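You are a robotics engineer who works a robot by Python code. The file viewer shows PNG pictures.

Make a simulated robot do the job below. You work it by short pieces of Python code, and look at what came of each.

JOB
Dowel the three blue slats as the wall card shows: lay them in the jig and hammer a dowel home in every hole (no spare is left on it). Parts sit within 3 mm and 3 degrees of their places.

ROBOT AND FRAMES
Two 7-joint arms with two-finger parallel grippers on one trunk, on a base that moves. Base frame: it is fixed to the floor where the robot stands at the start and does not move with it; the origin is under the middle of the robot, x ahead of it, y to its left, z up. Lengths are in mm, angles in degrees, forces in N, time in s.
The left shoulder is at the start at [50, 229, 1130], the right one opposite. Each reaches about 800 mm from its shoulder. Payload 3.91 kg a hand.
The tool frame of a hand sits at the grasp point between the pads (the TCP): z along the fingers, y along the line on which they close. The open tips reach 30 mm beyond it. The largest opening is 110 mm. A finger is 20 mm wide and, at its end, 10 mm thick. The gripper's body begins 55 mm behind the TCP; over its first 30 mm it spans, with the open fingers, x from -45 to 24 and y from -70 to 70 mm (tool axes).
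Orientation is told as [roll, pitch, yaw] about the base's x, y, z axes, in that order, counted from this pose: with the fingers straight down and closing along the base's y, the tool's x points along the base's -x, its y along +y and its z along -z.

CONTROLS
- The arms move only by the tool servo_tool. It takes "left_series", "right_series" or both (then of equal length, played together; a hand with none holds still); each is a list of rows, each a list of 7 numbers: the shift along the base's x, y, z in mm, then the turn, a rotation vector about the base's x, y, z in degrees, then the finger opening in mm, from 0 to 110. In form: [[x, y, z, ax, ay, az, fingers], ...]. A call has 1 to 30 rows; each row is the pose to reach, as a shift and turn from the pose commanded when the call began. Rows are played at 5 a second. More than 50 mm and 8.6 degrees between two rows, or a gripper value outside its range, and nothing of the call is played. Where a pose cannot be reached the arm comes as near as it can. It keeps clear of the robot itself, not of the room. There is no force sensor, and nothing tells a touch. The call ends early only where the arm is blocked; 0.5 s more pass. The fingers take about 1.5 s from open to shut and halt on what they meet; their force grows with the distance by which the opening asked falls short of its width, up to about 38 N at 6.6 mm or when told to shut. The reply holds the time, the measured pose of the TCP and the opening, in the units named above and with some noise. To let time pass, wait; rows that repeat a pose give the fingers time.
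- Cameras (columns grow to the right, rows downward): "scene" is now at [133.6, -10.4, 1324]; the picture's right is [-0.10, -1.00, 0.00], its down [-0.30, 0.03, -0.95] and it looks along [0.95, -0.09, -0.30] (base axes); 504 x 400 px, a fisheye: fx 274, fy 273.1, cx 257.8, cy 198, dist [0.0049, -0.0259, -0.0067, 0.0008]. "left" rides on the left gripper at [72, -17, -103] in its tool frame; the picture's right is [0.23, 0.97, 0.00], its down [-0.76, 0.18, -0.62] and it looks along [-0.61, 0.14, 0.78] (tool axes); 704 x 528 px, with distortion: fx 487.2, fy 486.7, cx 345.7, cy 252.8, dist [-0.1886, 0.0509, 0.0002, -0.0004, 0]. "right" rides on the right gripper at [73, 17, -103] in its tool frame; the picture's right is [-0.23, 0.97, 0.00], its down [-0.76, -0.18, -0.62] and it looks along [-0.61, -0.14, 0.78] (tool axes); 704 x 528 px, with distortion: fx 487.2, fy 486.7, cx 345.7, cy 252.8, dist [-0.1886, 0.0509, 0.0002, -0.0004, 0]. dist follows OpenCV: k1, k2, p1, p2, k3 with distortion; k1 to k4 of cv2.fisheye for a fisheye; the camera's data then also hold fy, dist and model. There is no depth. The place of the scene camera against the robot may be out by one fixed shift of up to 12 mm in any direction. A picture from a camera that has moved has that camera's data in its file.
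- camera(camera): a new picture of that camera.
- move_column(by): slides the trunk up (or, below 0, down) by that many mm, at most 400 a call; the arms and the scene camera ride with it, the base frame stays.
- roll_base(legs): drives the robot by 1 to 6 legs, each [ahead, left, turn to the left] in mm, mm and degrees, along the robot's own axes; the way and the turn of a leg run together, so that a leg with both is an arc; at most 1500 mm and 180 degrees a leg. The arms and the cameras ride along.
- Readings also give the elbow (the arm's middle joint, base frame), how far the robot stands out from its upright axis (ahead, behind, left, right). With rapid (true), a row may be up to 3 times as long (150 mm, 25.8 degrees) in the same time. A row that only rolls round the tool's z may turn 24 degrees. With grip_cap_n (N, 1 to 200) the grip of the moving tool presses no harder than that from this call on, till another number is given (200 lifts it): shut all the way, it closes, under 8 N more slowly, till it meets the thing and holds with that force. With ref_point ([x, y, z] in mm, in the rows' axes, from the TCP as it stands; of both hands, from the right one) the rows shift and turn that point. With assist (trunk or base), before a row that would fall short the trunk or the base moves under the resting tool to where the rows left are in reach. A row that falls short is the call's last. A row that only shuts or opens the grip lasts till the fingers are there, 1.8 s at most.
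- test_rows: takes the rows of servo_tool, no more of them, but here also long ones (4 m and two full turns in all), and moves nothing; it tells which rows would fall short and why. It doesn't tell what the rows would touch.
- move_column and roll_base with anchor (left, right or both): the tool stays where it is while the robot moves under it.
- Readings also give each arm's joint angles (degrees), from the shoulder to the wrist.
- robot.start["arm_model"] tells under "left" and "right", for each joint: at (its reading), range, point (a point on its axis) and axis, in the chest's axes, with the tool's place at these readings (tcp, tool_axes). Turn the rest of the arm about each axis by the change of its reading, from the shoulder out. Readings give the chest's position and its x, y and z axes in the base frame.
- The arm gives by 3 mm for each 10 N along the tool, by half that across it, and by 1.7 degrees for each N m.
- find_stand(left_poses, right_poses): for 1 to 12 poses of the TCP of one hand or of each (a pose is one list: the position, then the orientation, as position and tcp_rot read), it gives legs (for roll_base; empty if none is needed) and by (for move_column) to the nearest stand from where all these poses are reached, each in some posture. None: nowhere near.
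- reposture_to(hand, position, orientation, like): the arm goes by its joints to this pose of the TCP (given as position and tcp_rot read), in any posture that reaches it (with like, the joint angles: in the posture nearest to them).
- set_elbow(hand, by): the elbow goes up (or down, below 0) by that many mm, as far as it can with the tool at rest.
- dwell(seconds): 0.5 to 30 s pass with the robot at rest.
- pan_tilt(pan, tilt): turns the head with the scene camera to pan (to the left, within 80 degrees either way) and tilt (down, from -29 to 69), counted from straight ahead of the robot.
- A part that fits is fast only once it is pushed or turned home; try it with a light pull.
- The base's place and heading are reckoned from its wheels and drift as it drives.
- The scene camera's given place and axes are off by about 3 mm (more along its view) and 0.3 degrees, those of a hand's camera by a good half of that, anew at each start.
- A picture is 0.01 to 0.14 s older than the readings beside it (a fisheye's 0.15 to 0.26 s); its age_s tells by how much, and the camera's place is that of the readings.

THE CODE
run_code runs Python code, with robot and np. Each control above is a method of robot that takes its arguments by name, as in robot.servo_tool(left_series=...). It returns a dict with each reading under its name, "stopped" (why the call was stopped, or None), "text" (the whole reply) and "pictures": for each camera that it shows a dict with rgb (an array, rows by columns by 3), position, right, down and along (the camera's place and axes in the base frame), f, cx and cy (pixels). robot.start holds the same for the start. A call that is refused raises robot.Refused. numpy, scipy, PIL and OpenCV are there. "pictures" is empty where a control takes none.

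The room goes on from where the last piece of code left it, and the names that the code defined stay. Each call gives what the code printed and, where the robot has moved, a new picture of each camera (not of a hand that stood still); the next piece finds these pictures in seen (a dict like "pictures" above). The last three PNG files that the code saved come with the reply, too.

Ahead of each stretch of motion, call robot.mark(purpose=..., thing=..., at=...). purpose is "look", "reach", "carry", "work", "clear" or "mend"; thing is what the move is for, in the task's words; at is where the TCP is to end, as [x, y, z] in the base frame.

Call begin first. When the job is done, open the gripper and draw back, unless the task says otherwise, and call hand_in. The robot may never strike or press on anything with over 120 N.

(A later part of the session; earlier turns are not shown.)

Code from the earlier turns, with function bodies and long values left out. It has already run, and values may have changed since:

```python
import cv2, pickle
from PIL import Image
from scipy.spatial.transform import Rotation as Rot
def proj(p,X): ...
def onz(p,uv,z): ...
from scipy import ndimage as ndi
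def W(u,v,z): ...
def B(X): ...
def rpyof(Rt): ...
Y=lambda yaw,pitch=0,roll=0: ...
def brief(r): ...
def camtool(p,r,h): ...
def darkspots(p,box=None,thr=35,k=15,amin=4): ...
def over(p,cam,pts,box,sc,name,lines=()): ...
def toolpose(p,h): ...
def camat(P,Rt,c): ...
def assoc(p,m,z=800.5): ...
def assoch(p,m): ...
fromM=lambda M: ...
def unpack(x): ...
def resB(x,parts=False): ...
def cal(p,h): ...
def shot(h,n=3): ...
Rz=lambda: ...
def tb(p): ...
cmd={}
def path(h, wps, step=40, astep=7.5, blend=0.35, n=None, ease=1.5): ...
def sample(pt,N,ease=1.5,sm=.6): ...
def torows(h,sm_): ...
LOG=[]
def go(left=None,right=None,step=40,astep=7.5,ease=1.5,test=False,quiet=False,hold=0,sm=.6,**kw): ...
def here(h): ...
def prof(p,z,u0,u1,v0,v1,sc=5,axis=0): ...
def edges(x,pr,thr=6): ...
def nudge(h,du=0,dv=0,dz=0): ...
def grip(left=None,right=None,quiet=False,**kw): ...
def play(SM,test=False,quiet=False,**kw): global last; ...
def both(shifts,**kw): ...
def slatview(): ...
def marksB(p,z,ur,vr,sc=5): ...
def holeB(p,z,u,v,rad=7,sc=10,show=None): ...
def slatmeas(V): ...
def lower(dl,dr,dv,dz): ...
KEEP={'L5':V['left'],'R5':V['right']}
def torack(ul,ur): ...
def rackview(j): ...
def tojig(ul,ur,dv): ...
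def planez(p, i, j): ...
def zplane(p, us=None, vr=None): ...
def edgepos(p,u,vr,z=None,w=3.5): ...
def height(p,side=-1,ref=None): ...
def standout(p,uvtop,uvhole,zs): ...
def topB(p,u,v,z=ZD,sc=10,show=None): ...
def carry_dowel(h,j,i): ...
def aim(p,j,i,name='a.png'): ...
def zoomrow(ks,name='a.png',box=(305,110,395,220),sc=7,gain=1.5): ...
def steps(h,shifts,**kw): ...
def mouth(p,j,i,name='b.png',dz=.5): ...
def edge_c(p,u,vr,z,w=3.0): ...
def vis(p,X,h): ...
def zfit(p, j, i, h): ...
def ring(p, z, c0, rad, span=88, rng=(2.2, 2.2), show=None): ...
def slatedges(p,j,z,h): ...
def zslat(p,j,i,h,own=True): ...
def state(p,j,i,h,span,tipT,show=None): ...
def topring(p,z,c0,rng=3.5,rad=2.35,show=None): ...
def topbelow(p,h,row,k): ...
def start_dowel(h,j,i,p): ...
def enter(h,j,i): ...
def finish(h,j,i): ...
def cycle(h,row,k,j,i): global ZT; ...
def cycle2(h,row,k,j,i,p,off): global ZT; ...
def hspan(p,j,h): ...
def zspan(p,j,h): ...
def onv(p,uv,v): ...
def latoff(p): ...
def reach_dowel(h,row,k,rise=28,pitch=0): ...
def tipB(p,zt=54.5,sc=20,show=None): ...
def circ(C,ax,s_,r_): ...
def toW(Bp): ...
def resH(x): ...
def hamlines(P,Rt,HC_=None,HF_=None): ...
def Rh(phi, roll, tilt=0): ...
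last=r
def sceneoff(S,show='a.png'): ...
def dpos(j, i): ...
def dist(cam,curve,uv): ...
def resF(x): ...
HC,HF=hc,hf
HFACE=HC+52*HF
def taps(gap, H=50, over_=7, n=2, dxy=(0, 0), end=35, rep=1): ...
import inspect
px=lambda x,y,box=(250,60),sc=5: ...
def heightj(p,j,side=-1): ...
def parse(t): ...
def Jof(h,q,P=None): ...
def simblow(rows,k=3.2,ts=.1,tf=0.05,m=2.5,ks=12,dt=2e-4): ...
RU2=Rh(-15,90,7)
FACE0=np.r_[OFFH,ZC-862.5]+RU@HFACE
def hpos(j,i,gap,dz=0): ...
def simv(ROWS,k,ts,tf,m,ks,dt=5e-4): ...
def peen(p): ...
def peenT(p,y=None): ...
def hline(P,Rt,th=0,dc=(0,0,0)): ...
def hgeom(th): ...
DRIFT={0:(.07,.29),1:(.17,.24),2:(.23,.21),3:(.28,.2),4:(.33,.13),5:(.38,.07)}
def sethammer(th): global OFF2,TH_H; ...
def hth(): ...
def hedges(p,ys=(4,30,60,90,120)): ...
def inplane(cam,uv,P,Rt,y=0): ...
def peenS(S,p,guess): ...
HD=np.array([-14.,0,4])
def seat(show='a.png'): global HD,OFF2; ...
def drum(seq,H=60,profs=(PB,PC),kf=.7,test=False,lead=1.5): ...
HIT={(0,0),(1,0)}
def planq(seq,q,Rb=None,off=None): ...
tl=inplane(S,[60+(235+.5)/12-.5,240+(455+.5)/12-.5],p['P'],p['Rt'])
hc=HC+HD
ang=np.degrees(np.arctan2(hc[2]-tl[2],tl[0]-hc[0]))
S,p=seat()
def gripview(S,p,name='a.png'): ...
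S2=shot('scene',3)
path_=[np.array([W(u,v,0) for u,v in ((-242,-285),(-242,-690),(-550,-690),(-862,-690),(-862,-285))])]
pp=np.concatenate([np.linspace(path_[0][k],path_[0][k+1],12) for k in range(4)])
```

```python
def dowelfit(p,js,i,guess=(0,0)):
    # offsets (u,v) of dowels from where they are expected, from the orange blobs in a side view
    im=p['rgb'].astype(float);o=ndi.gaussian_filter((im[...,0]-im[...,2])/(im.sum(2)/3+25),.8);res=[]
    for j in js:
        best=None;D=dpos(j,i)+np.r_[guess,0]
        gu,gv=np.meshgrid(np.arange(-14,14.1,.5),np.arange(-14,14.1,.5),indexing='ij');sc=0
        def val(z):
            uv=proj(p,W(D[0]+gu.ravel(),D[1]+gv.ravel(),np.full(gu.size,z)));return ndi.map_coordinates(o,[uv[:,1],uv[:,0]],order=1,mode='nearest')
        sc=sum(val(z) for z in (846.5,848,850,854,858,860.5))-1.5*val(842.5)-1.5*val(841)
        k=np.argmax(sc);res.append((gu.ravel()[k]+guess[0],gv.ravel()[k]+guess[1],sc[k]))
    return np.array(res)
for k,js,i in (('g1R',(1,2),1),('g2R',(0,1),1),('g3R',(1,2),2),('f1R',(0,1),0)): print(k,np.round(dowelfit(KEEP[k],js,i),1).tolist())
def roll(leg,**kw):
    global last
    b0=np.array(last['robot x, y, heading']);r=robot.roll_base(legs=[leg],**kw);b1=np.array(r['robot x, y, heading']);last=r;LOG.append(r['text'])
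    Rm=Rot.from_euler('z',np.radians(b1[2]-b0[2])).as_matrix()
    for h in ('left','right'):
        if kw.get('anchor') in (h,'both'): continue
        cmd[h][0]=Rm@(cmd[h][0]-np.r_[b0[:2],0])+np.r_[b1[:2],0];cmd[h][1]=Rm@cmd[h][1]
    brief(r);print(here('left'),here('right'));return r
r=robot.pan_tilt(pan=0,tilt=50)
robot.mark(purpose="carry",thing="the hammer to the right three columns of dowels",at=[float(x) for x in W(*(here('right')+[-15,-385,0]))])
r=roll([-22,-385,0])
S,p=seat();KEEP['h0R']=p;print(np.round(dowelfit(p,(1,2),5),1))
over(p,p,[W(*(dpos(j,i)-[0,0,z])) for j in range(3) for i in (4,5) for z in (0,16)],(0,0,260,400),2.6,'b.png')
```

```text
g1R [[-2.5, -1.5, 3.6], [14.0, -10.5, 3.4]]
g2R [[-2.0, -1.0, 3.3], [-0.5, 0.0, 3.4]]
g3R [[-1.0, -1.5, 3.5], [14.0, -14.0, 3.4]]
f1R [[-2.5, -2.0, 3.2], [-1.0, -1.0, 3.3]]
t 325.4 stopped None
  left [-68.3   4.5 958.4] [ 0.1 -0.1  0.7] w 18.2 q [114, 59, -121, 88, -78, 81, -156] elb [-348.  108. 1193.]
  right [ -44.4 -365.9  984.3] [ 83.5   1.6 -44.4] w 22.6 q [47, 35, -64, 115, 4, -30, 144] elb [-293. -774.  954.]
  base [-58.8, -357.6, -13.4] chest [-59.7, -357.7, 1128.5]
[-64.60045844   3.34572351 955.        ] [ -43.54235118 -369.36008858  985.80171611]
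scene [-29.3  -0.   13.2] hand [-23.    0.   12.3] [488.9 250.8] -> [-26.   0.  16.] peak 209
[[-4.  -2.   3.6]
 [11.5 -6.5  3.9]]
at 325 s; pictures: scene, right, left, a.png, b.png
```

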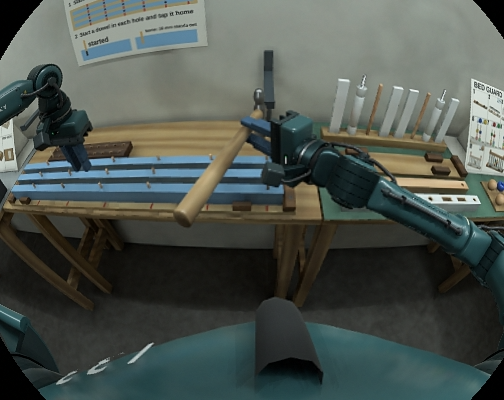

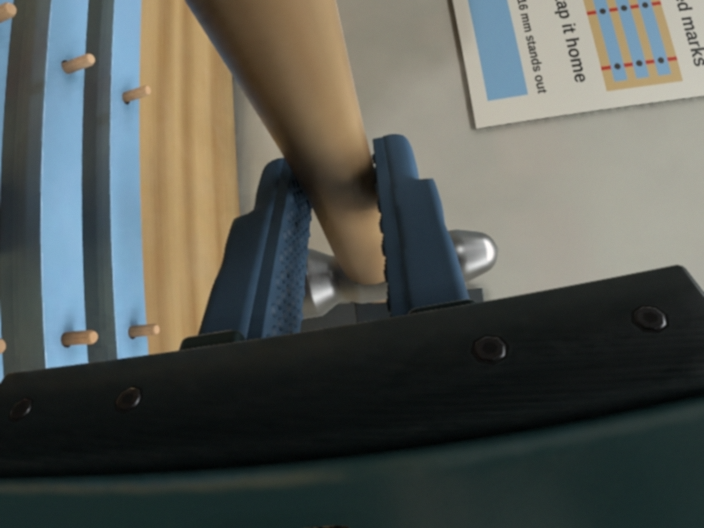

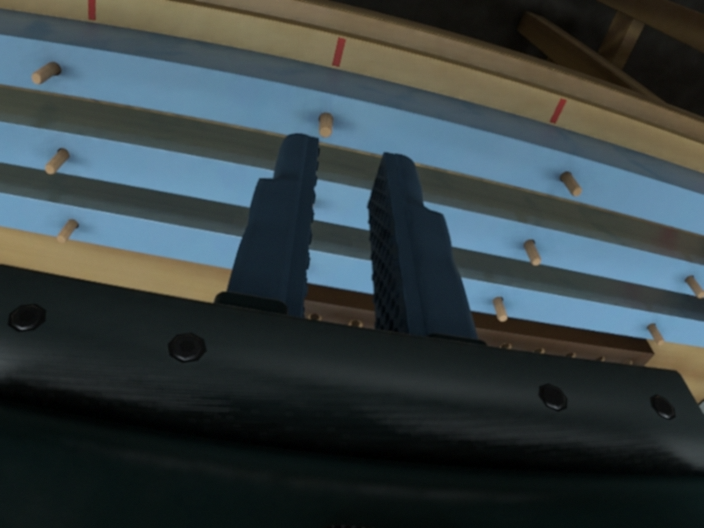

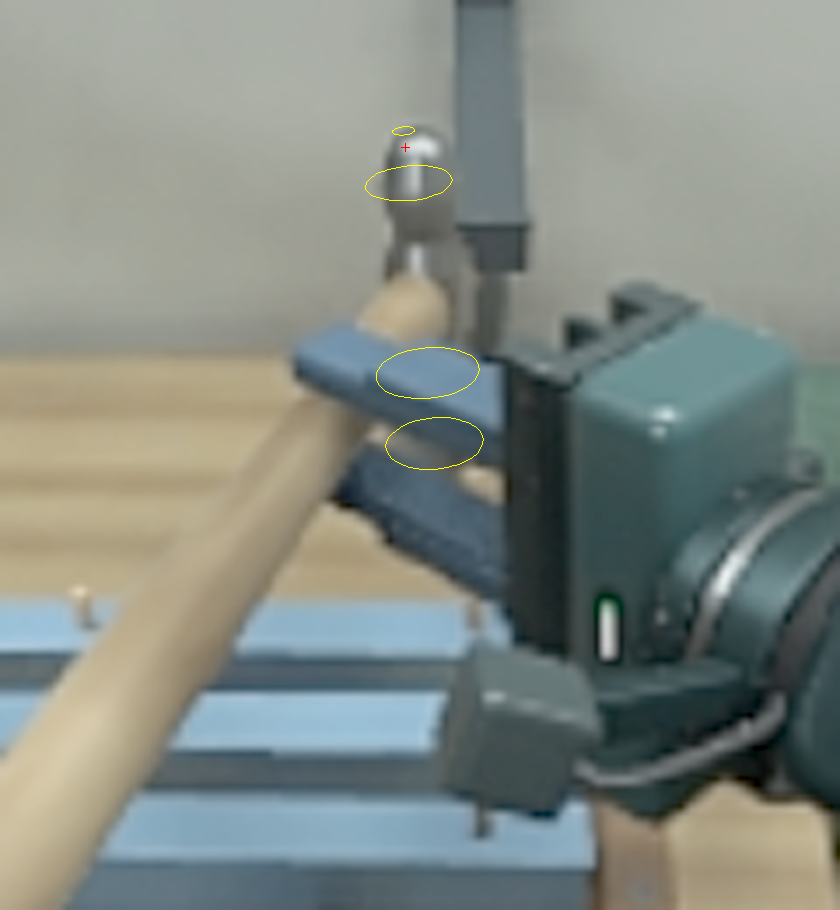

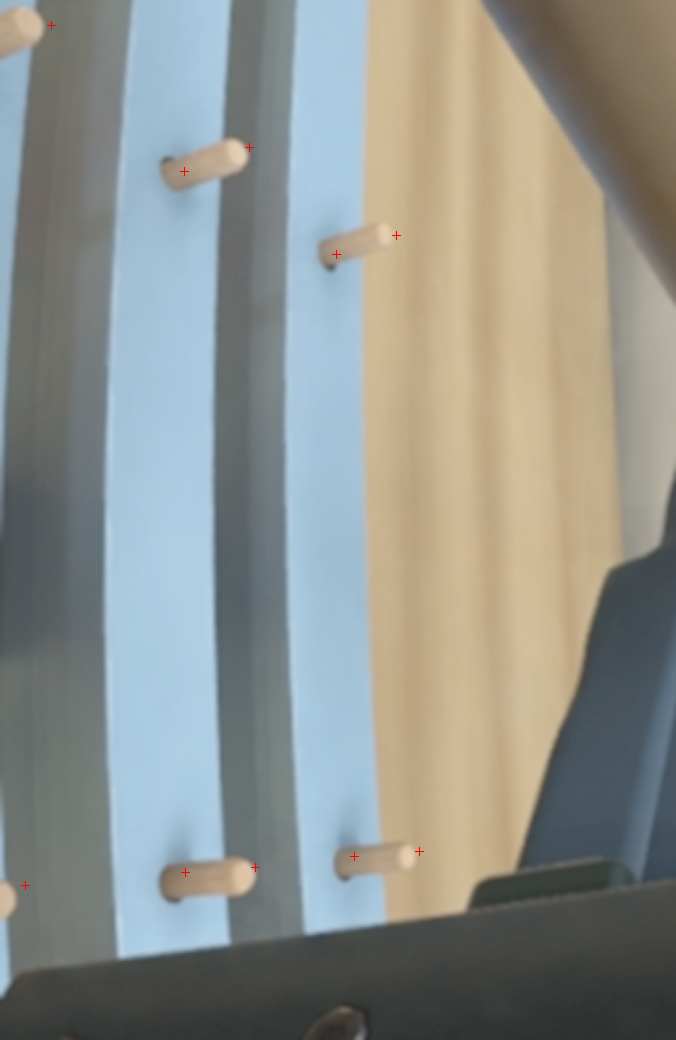

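```python
HD=np.array([-22.3,0,11.4]);OFF2=np.array([0,-1,FACE0[2]])-RU2@(HFACE+HD)
DS=np.array([-3.,-1.5,0])
def hpos(j,i,gap,dz=0): return dpos(j,i)+DS+OFF2+[0,0,gap+dz]
DRIFT.update({3:DRIFT[0],4:DRIFT[1],5:DRIFT[2]})
src=inspect.getsource(seat).replace("HD=dR+los*((dS-dR)@los)","HD=dR+los*np.clip(.4*((dS-dR)@los),-2,2)");exec(src)
robot.mark(purpose="work",thing="hammer the sixth dowels home",at=[float(x) for x in W(*hpos(0,5,60))])
r=drum([(2,5),(1,5),(0,5)],lead=2)
S,p=seat(None);KEEP['h1R']=p;gripview(S,p);print(np.round(dowelfit(p,(0,1),5),1))
```

```text
t 330.9 stopped None
  left [-68.4   4.4 958.5] [ 0.1 -0.2  0.7] w 18.2 q [114, 59, -121, 88, -78, 81, -156] elb [-350.  106. 1188.]
  right [-125.8 -362.7  984.6] [ 82.7   2.1 -44.3] w 22.4 q [37, 36, -62, 131, -2, -41, 143] elb [-331. -777.  926.]
  base [-58.9, -357.9, -13.4] chest [-59.8, -357.8, 1128.8]
scene [-31.8   0.   11.3] hand [-27.2   0.   11.5] [490.  260.5] -> [-27.9   0.   12.3] peak 237
[[-3.  -3.5  3.2]
 [-2.5 -2.   3.2]]
at 331 s; pictures: scene, right, a.png
```

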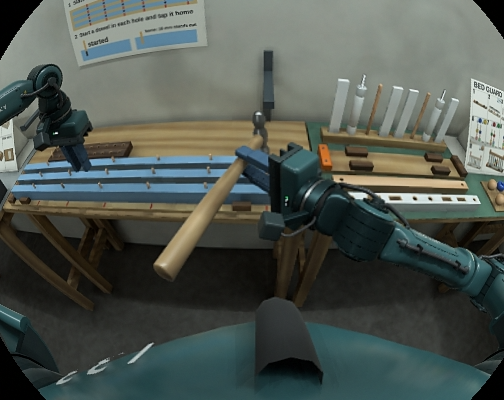

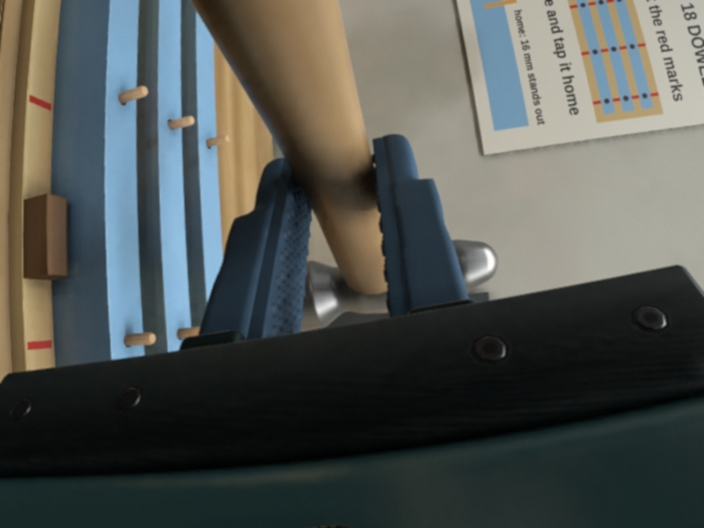

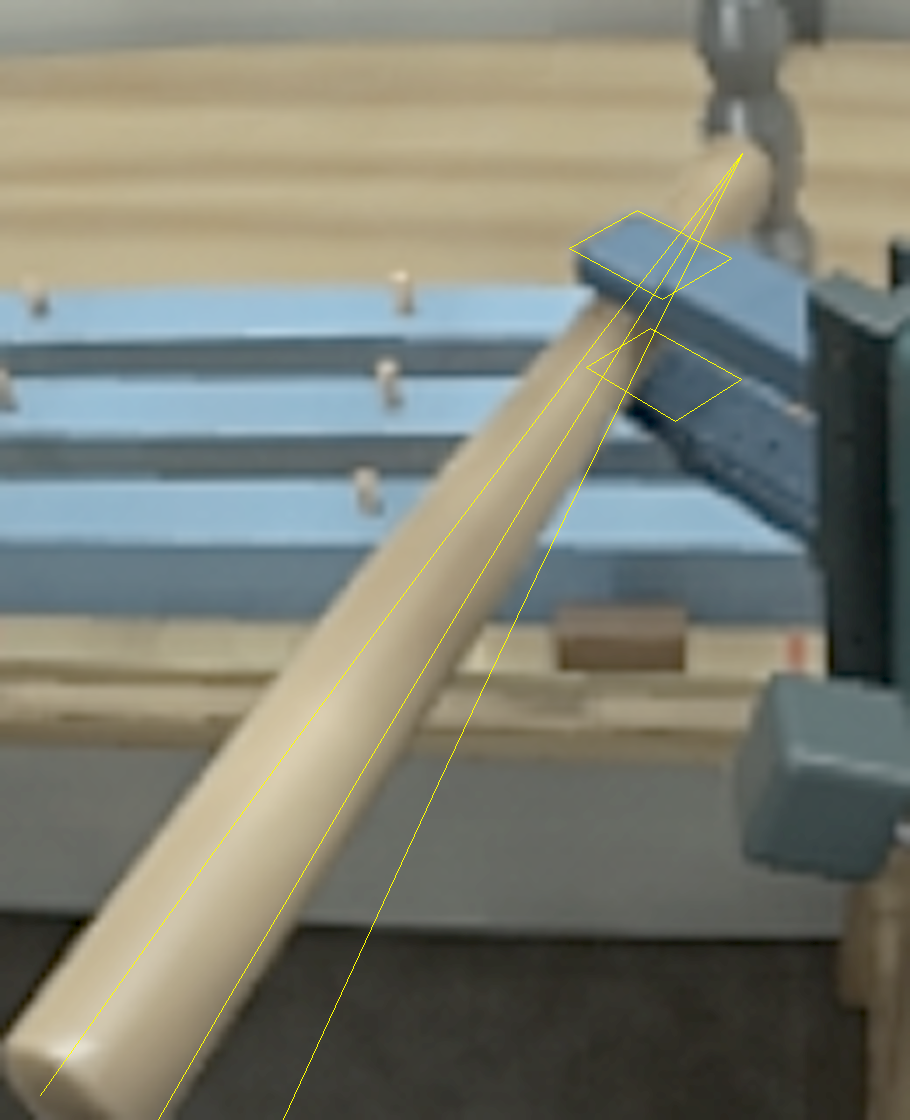

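```python
def padview(p,w,y=None,sc=9):
    y=-w/2 if y is None else y
    xs=np.arange(40,-70,-1/sc);zs_=np.arange(70,-15,-1/sc);Zg,Xg=np.meshgrid(zs_,xs)
    Pt=np.stack([Xg,np.full_like(Xg,y),Zg],-1).reshape(-1,3)@p['Rt'].T+p['P']
    uv=proj(p,Pt).astype(np.float32).reshape(len(xs),len(zs_),2)
    im=cv2.remap(p['rgb'],uv[...,0],uv[...,1],cv2.INTER_CUBIC);im=(255*(im/255.)**.6).astype(np.uint8)
    f=lambda x,z:(int((70-z)*sc),int((40-x)*sc))
    cv2.polylines(im,[np.array([f(10,-15),f(10,30),f(-10,30),f(-10,-15)])],False,(255,255,0),1)
    return im
Image.fromarray(np.hstack([padview(KEEP[k],w,sc=6) for k,w in (('b0R',24.0),('g3R',22.6),('h1R',22.4))])).save('a.png')
Image.fromarray(np.hstack([over(KEEP[k],KEEP[k],[],(250,110,420,300),3,None) for k in ('b0R','g3R','h1R')])).save('b.png')
```

```text
at 331 s; pictures: a.png, b.png
```

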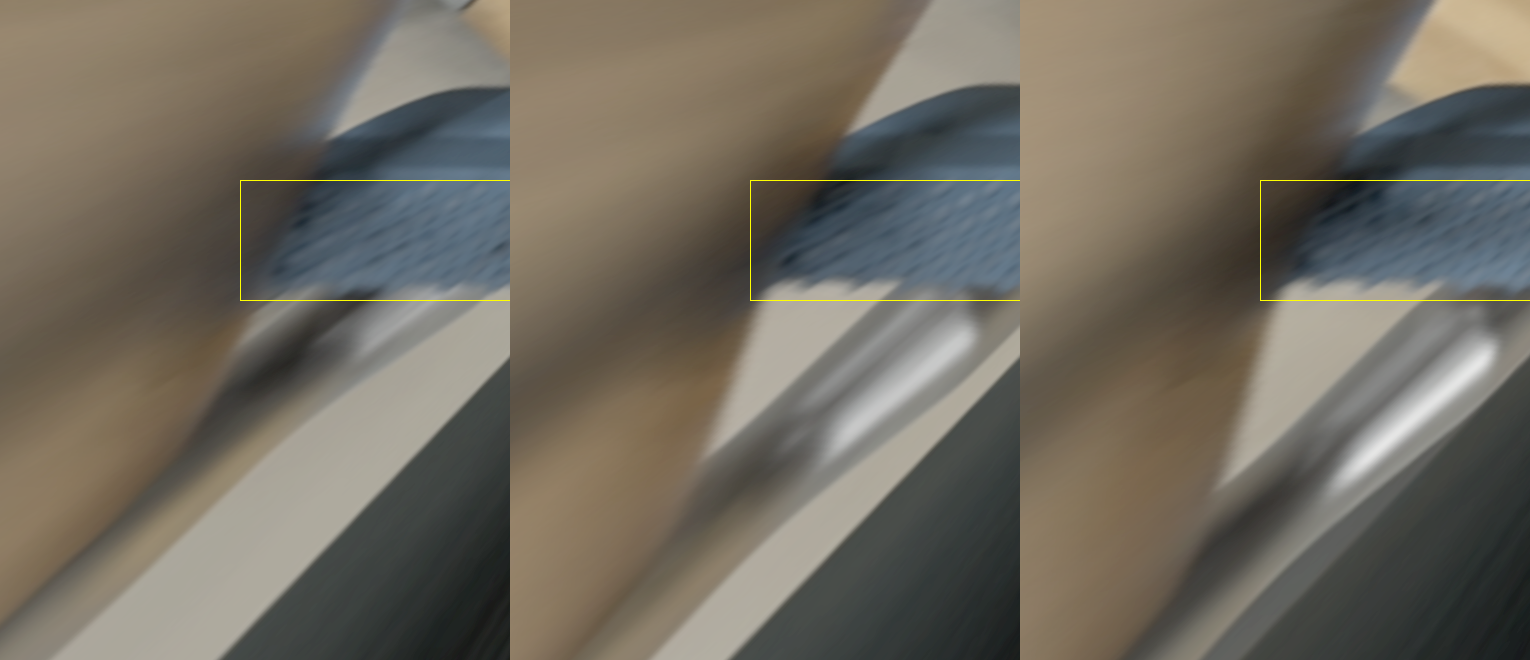

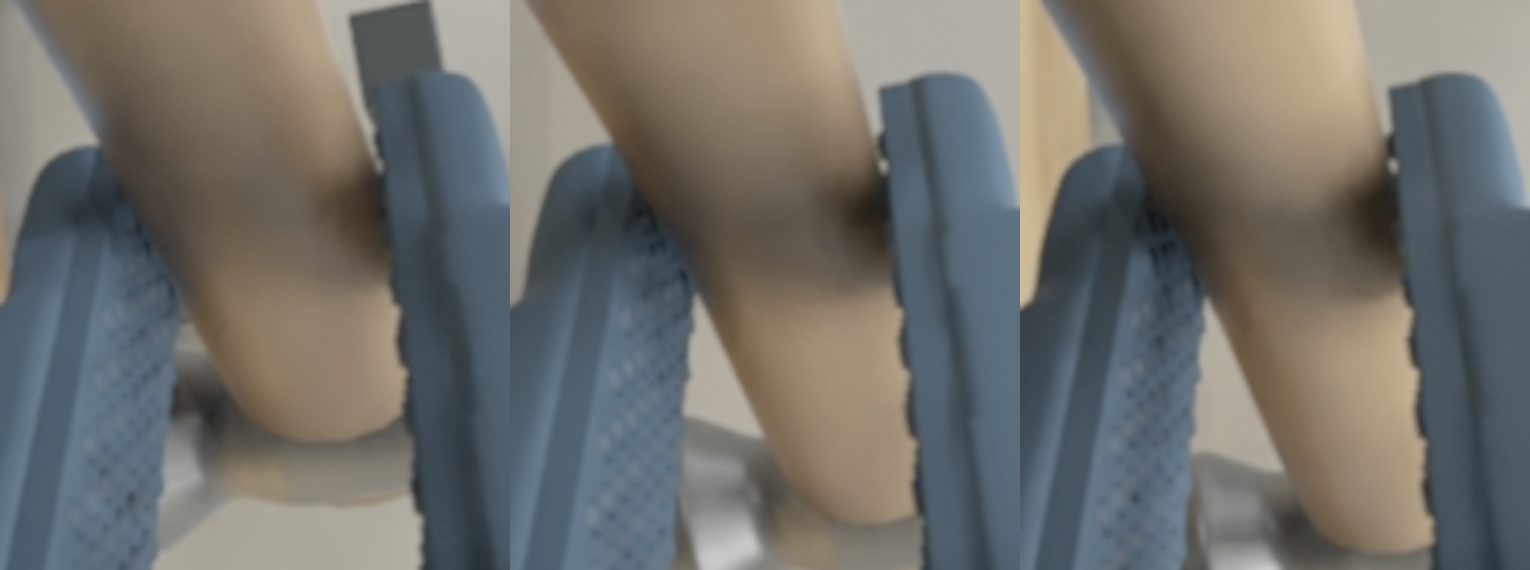

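```python
robot.mark(purpose="work",thing="hammer the fifth dowels home",at=[float(x) for x in W(*hpos(2,4,60))])
r=drum([(0,4),(1,4),(2,4)],lead=2)
S,p=seat(None);KEEP['h2R']=p;gripview(S,p);print(np.round(dowelfit(p,(1,),4),1))
Image.fromarray(np.hstack([padview(KEEP[k],w,sc=6) for k,w in (('h1R',22.4),('h2R',r['right_width']))])).save('b.png')
```

```text
t 337.0 stopped None
  left [-68.4   4.5 958.5] [ 0.1 -0.1  0.7] w 18.2 q [114, 59, -121, 88, -78, 81, -156] elb [-350.  106. 1188.]
  right [ -40.1 -227.6  983.1] [ 82.8   2.3 -44.5] w 22.4 q [48, 9, -66, 99, -3, -39, 142] elb [-257. -640.  926.]
  base [-58.9, -357.8, -13.4] chest [-59.8, -357.7, 1128.1]
scene [-34.    0.    8.3] hand [-32.6   0.   11. ] [490.8 271.6] -> [-32.3   0.   10.7] peak 223
[[-2.  -3.5  3.2]]
at 337 s; pictures: scene, right, a.png, b.png
```

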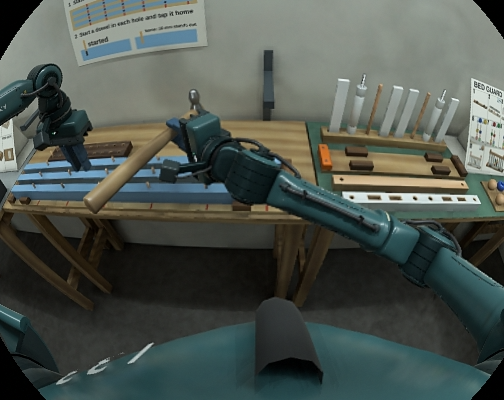

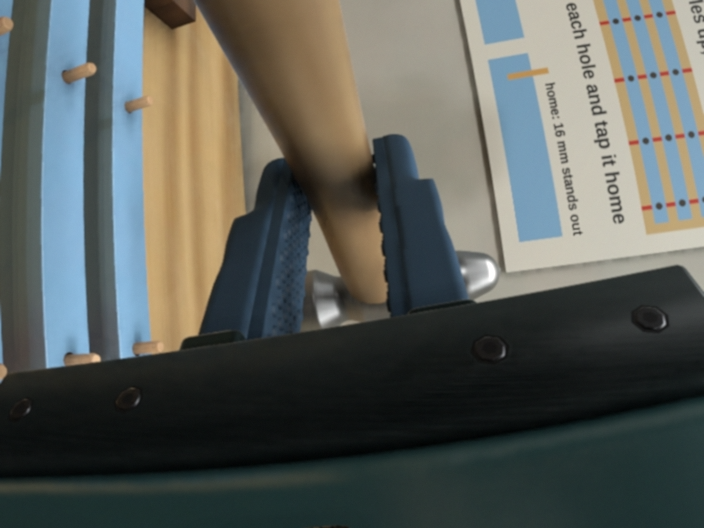

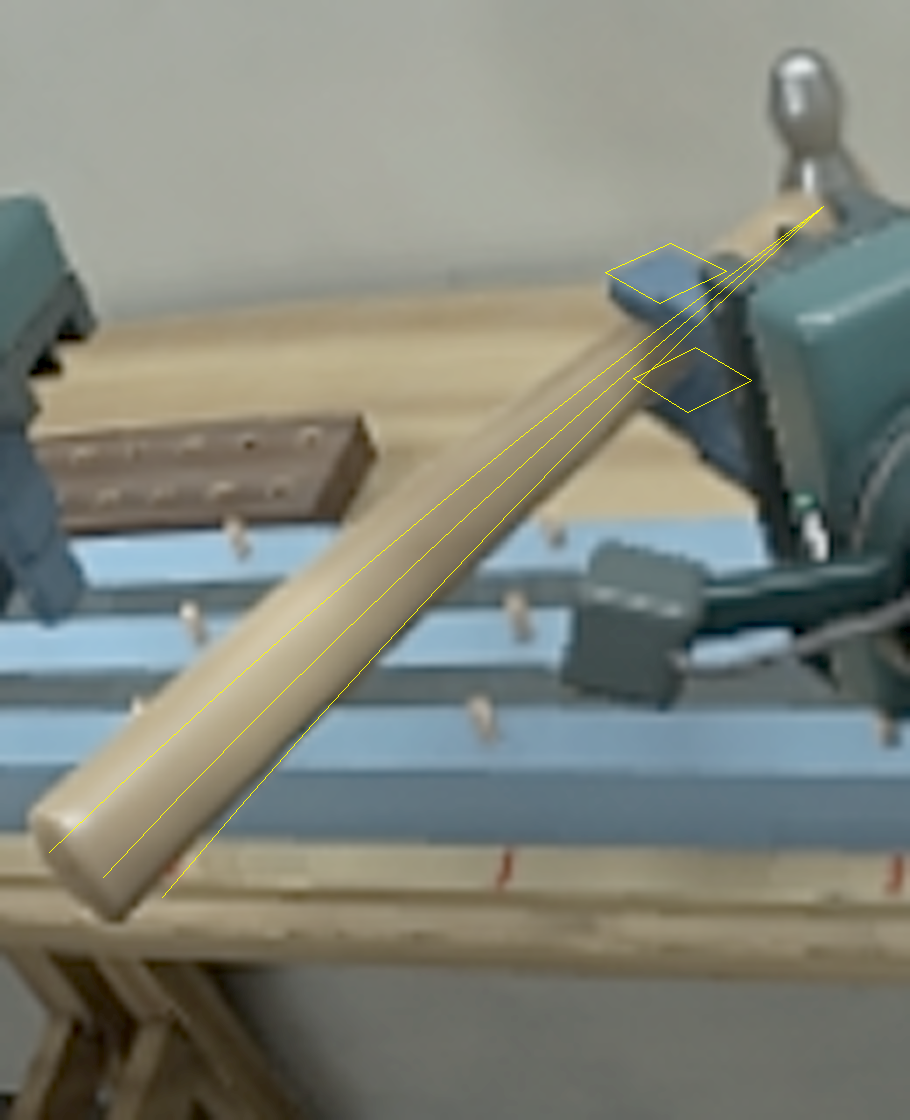

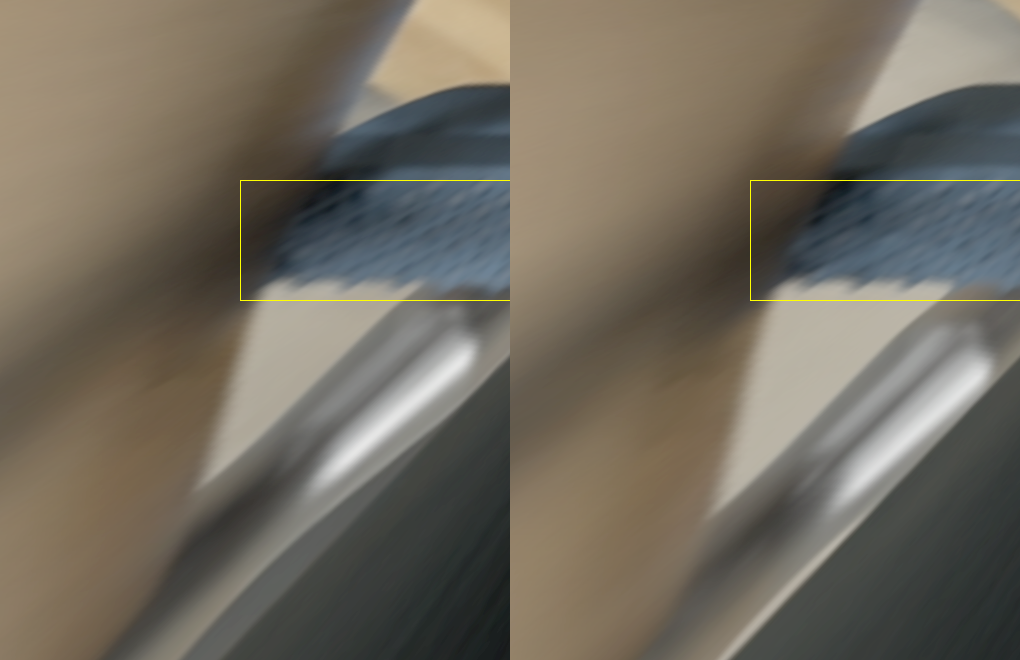

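```python
pL=shot('left',4);print(np.round(dowelfit(pL,(0,1),1),1),np.round(dowelfit(pL,(0,),2),1),np.round(B(onz(pL,np.array([[566.,178.],[326,119]]),846.5)),1))
H01=B(onz(pL,np.array([[566.,178.]]),846.5))[0]-(B(pL['P'])-here('left'))*[1,1,0];print(H01)
assert abs(H01[0]+49)<9 and abs(H01[1]-130)<9
robot.mark(purpose="reach",thing="the front slat's second dowel, for a light pull",at=[float(x) for x in W(H01[0],H01[1],882)])
r=go(left=[((H01[0],H01[1]-15,922),None,None),((H01[0],H01[1],896),None,16,18)],step=34,quiet=True)
robot.mark(purpose="work",thing="hammer the fourth dowels home",at=[float(x) for x in W(*hpos(0,3,60))])
DS=np.array([-2.5,-2.5,0])
r=drum([(2,3),(1,3),(0,3)],lead=2)
S,p=seat(None);KEEP['h3R']=p;print(sorted(HIT),len(HIT))
pL=shot('left',5);h_=height(pL);T_=B(pL['P']);zs=T_[2]-h_;print(T_,h_)
Image.fromarray(np.hstack([over(pL,pL,[W(*T_[:2],zs),W(*T_[:2],zs+16)],(280,90,420,230),5,None),cv2.resize(padview(p,r['right_width'],sc=6),(541,700))])).save('a.png')
```

```text
[[-3.5 -3.5  2.8]
 [-2.5 -3.5  2.9]] [[-4.  -2.   2.7]] [[-49.4 129.6 846.5]
 [-49.6   3.2 846.5]]
[-46.71180383 125.36484065 846.5       ]
NOTE ['left hand out of reach, approached as far as the arm can: row 5 (row 5: joint 7 at its end (1 is at the shoulder); short by 18.0 mm and 0.0 degrees)']
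t 344.7 stopped None
  left [-51.6 102.  926.1] [ 0.1 -0.2  0.7] w 18.2 q [95, 63, -100, 71, -86, 86, -173] elb [-353.  116. 1137.]
  right [-133.9  -91.9  986.2] [ 82.7   2.3 -44.7] w 22.4 q [42, -15, -72, 89, -20, -50, 145] elb [-293. -511.  913.]
  base [-58.8, -357.9, -13.4] chest [-59.2, -357.3, 1128.0]
scene [-40.4   0.    7.7] hand [-34.5   0.    9.1] [492.1 278.3] -> [-35.3   0.    9.9] peak 252
[(0, 0), (0, 1), (0, 2), (0, 3), (0, 4), (0, 5), (1, 0), (1, 1), (1, 2), (1, 3), (1, 4), (1, 5), (2, 0), (2, 1), (2, 2), (2, 3), (2, 4), (2, 5)] 18
[-51.93074566 101.6579205  926.62918617] 79.37577784306427
at 345 s; pictures: scene, right, left, a.png
```

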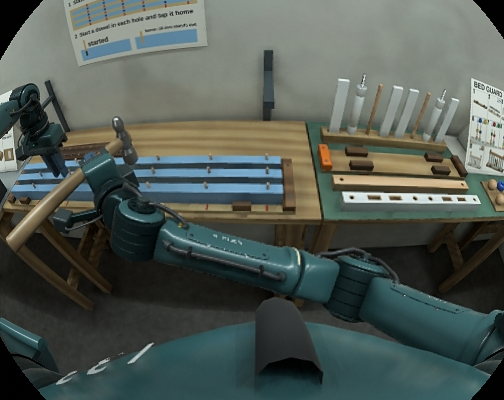

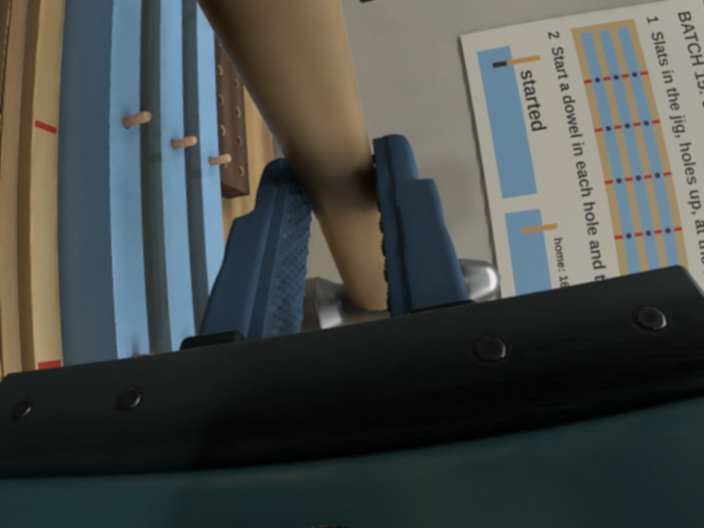

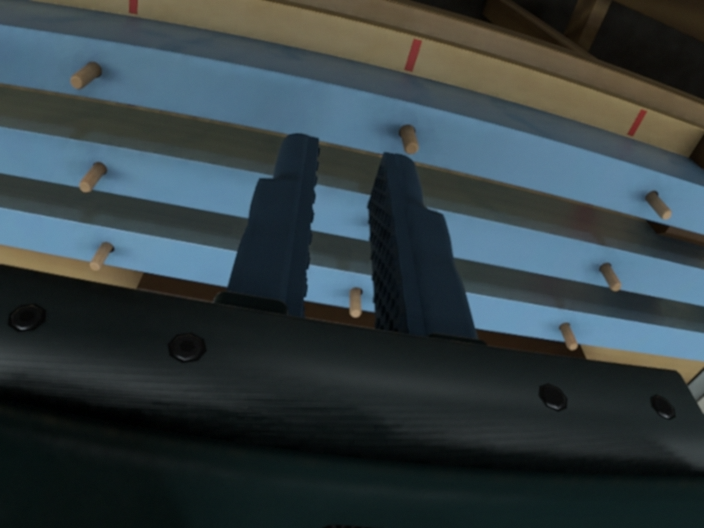

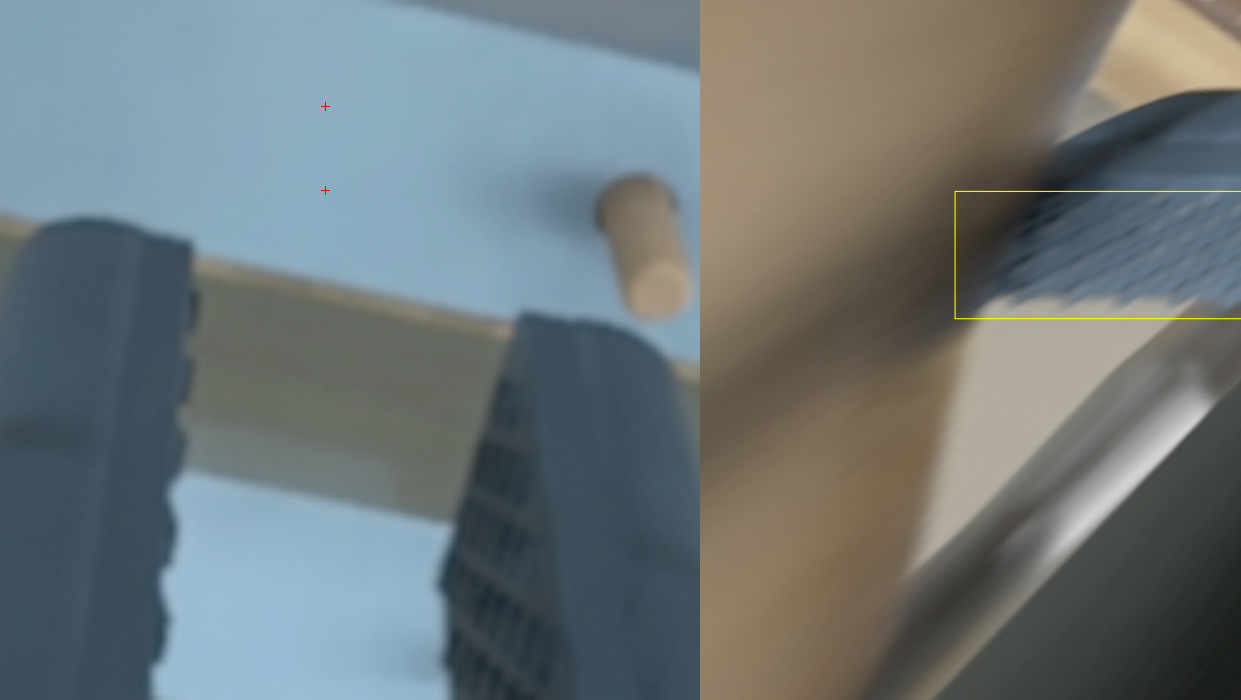

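```python
cmd['left']=[pL['P'].copy(),Rz()@Y(.7),18.]
H01=B(onz(pL,px(636,208,(280,90)),zs)[0]);print(H01,here('left'))
wp=[((H01[0],H01[1]-4,910),Y(18),None),((H01[0],H01[1],896),Y(22),16,14)]
go(left=wp,step=20,test=True)
robot.mark(purpose="reach",thing="the front slat's second dowel, for a light pull",at=[float(x) for x in W(H01[0],H01[1],883)])
r=go(left=wp,step=20)
pL=shot('left',5);h_=height(pL);T_=B(pL['P']);zs=T_[2]-h_;print(T_,h_,height(pL,1),here('left'))
over(pL,pL,[W(*T_[:2],zs),W(*T_[:2],zs+16)],(280,90,420,230),5,'a.png')
```

```text
[-49.39838027 128.0769931  847.25340833] [-51.93074566 101.6579205  926.62918617]
5 every row is in reach
t 346.1 stopped None
  left [-49.1 129.4 894.7] [ 0.6  0.  22. ] w 16.0 q [91, 62, -101, 64, -86, 82, -157] elb [-344.  113. 1129.]
  right [-133.9  -91.8  986.3] [ 82.8   2.3 -44.7] w 22.4 q [42, -15, -72, 89, -20, -50, 145] elb [-293. -511.  913.]
  base [-58.8, -357.8, -13.4] chest [-59.1, -357.3, 1128.1]
[-49.25785423 129.65695969 894.82591325] 48.68483192369496 48.62451847291126 [-49.39838027 128.0769931  896.        ]
at 346 s; pictures: scene, left, a.png
```

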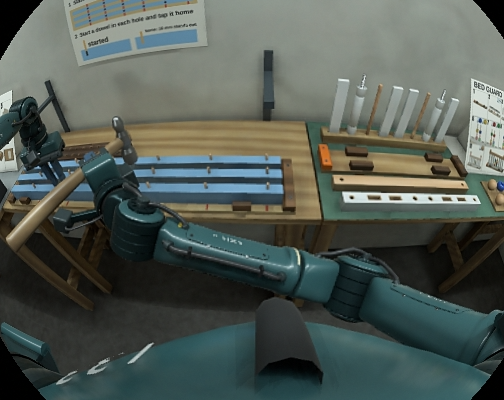

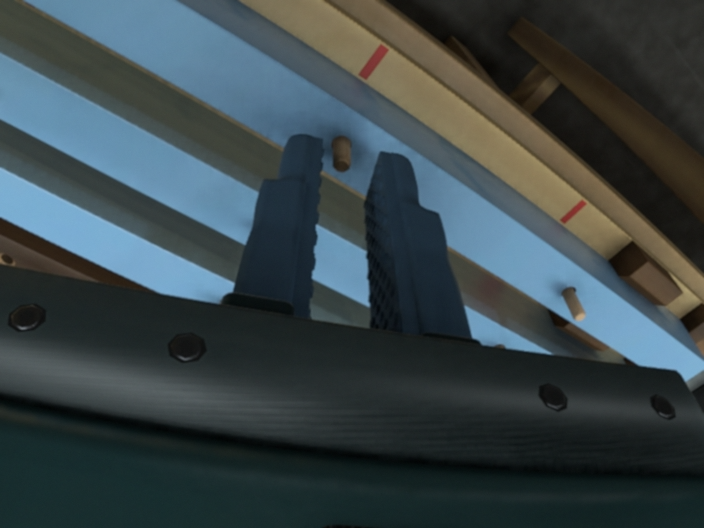

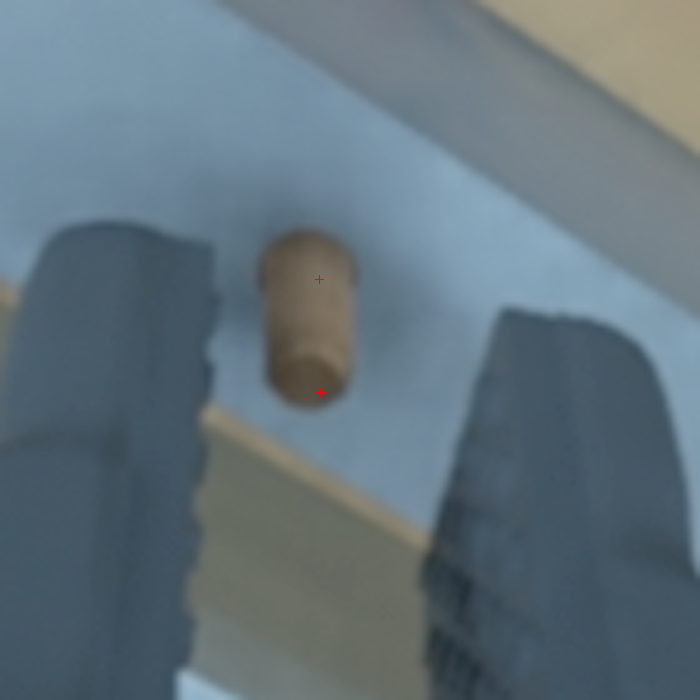

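```python
H_=B(onz(pL,px(308,270,(280,90)),zs)[0]);print(H_-T_,standout(pL,px(309,378,(280,90)),px(308,270,(280,90)),zs))
d=H_[:2]-T_[:2]
r=go(left=[(nudge('left',d[0],d[1],-(h_-35.6)),None,12)],step=9,quiet=True)
p0=shot('left',5)
robot.mark(purpose="work",thing="light pull on the hammered dowel",at=[float(x) for x in W(*nudge('left',0,0,2.5))])
r=grip(left=4,quiet=True)
p1=shot('left',5)
r=steps('left',[(0,0,1.3),(0,0,2.5)]);brief(r)
p2=shot('left',5);print([np.round([height(p),height(p,1)],2) for p in (p0,p1,p2)])
Image.fromarray(np.hstack([over(p,p,[],(315,130,385,210),7,None) for p in (p0,p1,p2)])).save('a.png')
Image.fromarray(np.hstack([over(p,p,[],(350,40,704,420),2,None) for p in (p1,p2)])).save('b.png')
```

```text
[ -0.1244461   -0.97461135 -48.68483192] (np.float64(15.385139045866936), array([-49.38, 128.68, 846.14]), array([-49.41, 128.73, 861.53]))
t 348.8 stopped None
  left [-48.9 127.2 884.9] [ 0.5 -0.1 21.9] w 5.3 q [90, 61, -101, 64, -86, 80, -157] elb [-346.  112. 1124.]
  right [-133.9  -91.8  986.3] [ 82.8   2.3 -44.7] w 22.4 q [42, -15, -72, 89, -20, -50, 145] elb [-293. -511.  913.]
  base [-58.8, -357.8, -13.4] chest [-59.1, -357.3, 1128.1]
[array([34.51, 34.62]), array([34.3 , 34.31]), array([37.2 , 37.25])]
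at 349 s; pictures: scene, left, a.png, b.png
```

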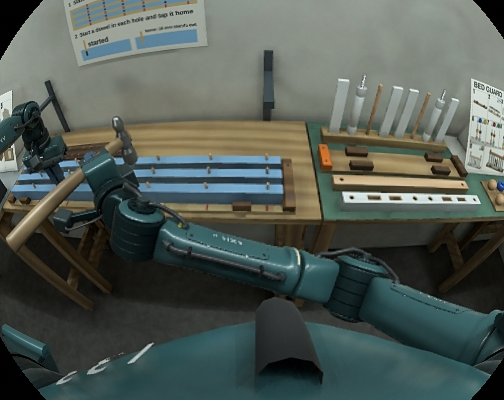

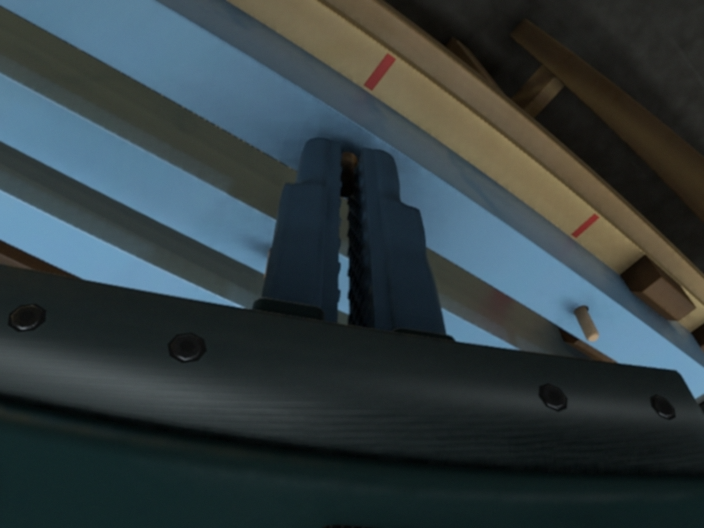

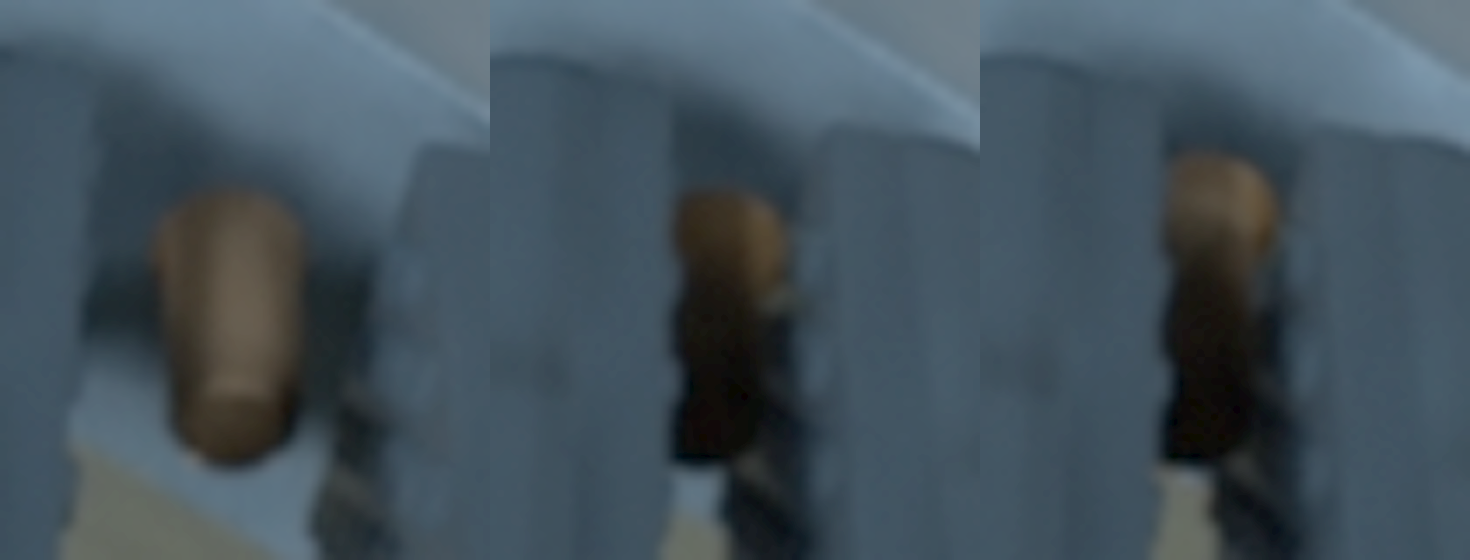

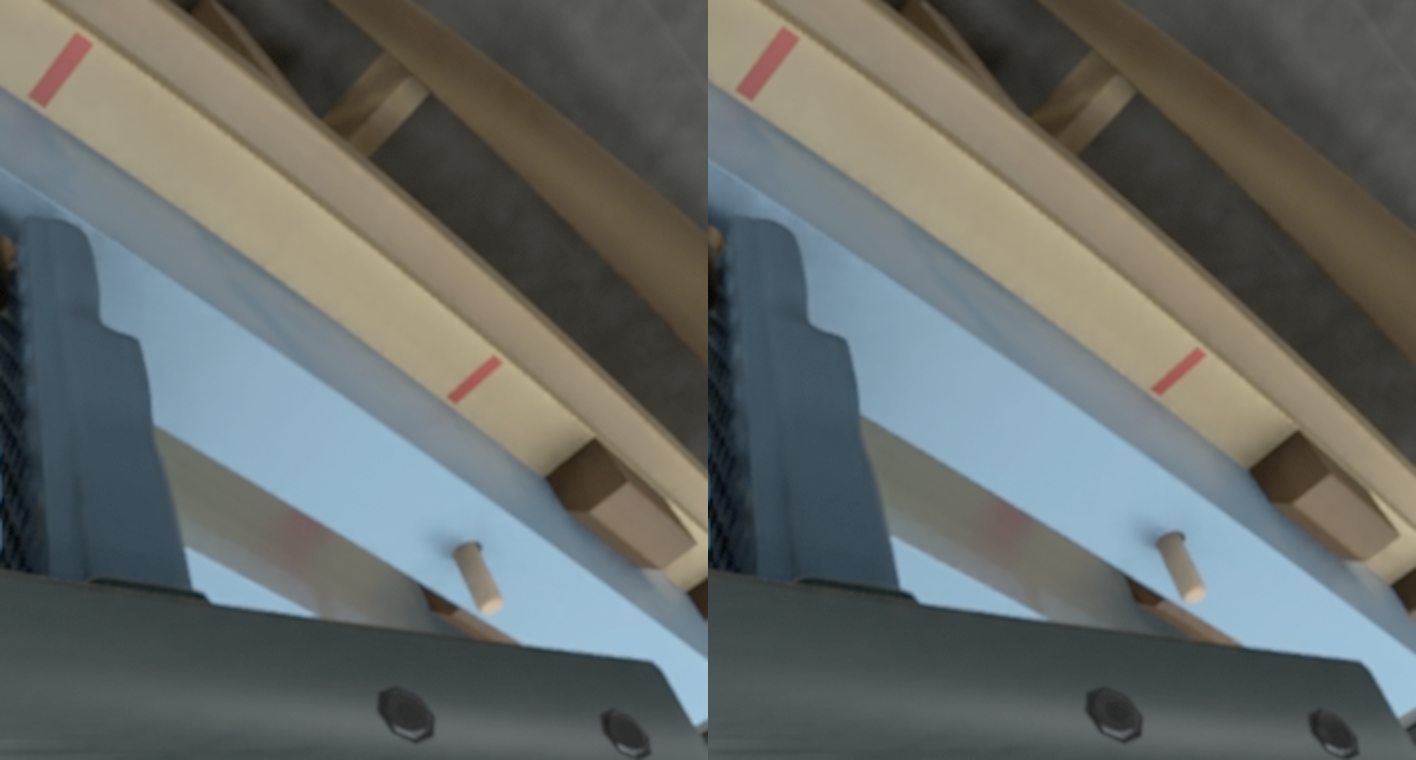

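```python
robot.mark(purpose="clear",thing="the front slat's second dowel",at=[float(x) for x in W(-150,110,1110)])
c=here('left')
r=play({'left':[(W(*(c+[0,0,-2.7])),cmd['left'][1],4.)]},quiet=True)
r=grip(left=16,quiet=True);c=here('left')
wp=[((c[0],c[1],908),None,None,16),((c[0]-15,c[1]-3,980),None,40),((-150,110,1110),Y(25),90)]
go(left=wp,step=40,test=True)
r=go(left=wp,step=40)
robot.mark(purpose="carry",thing="the hammer to the front slat's second dowel",at=[float(x) for x in W(*(here('right')+[0,256,0]))])
r=roll([5,256,0])
S,p=seat(None);KEEP['i0R']=p;print(np.round(dowelfit(p,(0,1),0),1),np.round(dowelfit(p,(0,),1),1),hpos(0,1,60))
over(p,p,[W(*(dpos(j,i)-[0,0,z])) for j in range(3) for i in (0,1) for z in (0,16)],(0,0,260,400),2.6,'b.png')
```

```text
9 every row is in reach
t 352.1 stopped None
  left [-149.1  109.1 1108.4] [ 0.2 -0.2 24.9] w 90.1 q [114, 75, -88, 86, -86, 115, -144] elb [-421.  141. 1172.]
  right [-133.8  -91.9  986.2] [ 82.8   2.3 -44.7] w 22.4 q [42, -15, -72, 89, -20, -50, 145] elb [-293. -511.  913.]
  base [-58.8, -357.8, -13.4] chest [-59.1, -357.4, 1128.0]
t 355.1 stopped None
  left [-149.5  371.  1107.7] [ 0.4  0.  25. ] w 90.1 q [114, 75, -88, 86, -86, 115, -144] elb [-419.  401. 1168.]
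  right [-133.4  168.5  987.4] [ 83.5   1.6 -44.3] w 22.4 q [42, -15, -72, 89, -21, -49, 145] elb [-295. -249.  912.]
  base [6.9, -106.7, -13.4] chest [6.7, -105.7, 1127.7]
[-149.69983233  369.55271122 1110.        ] [-135.51340679  161.02456042  986.12431124]
scene [-39.7   0.   10.6] hand [-34.8   0.    9.6] [491.9 278. ] -> [-35.9   0.   10.8] peak 232
[[ 0.  -3.   3. ]
 [ 1.  -2.5  3. ]] [[14.   2.   0.7]] [-139.92819369  147.51531575  986.26862054]
at 355 s; pictures: scene, right, left, b.png
```

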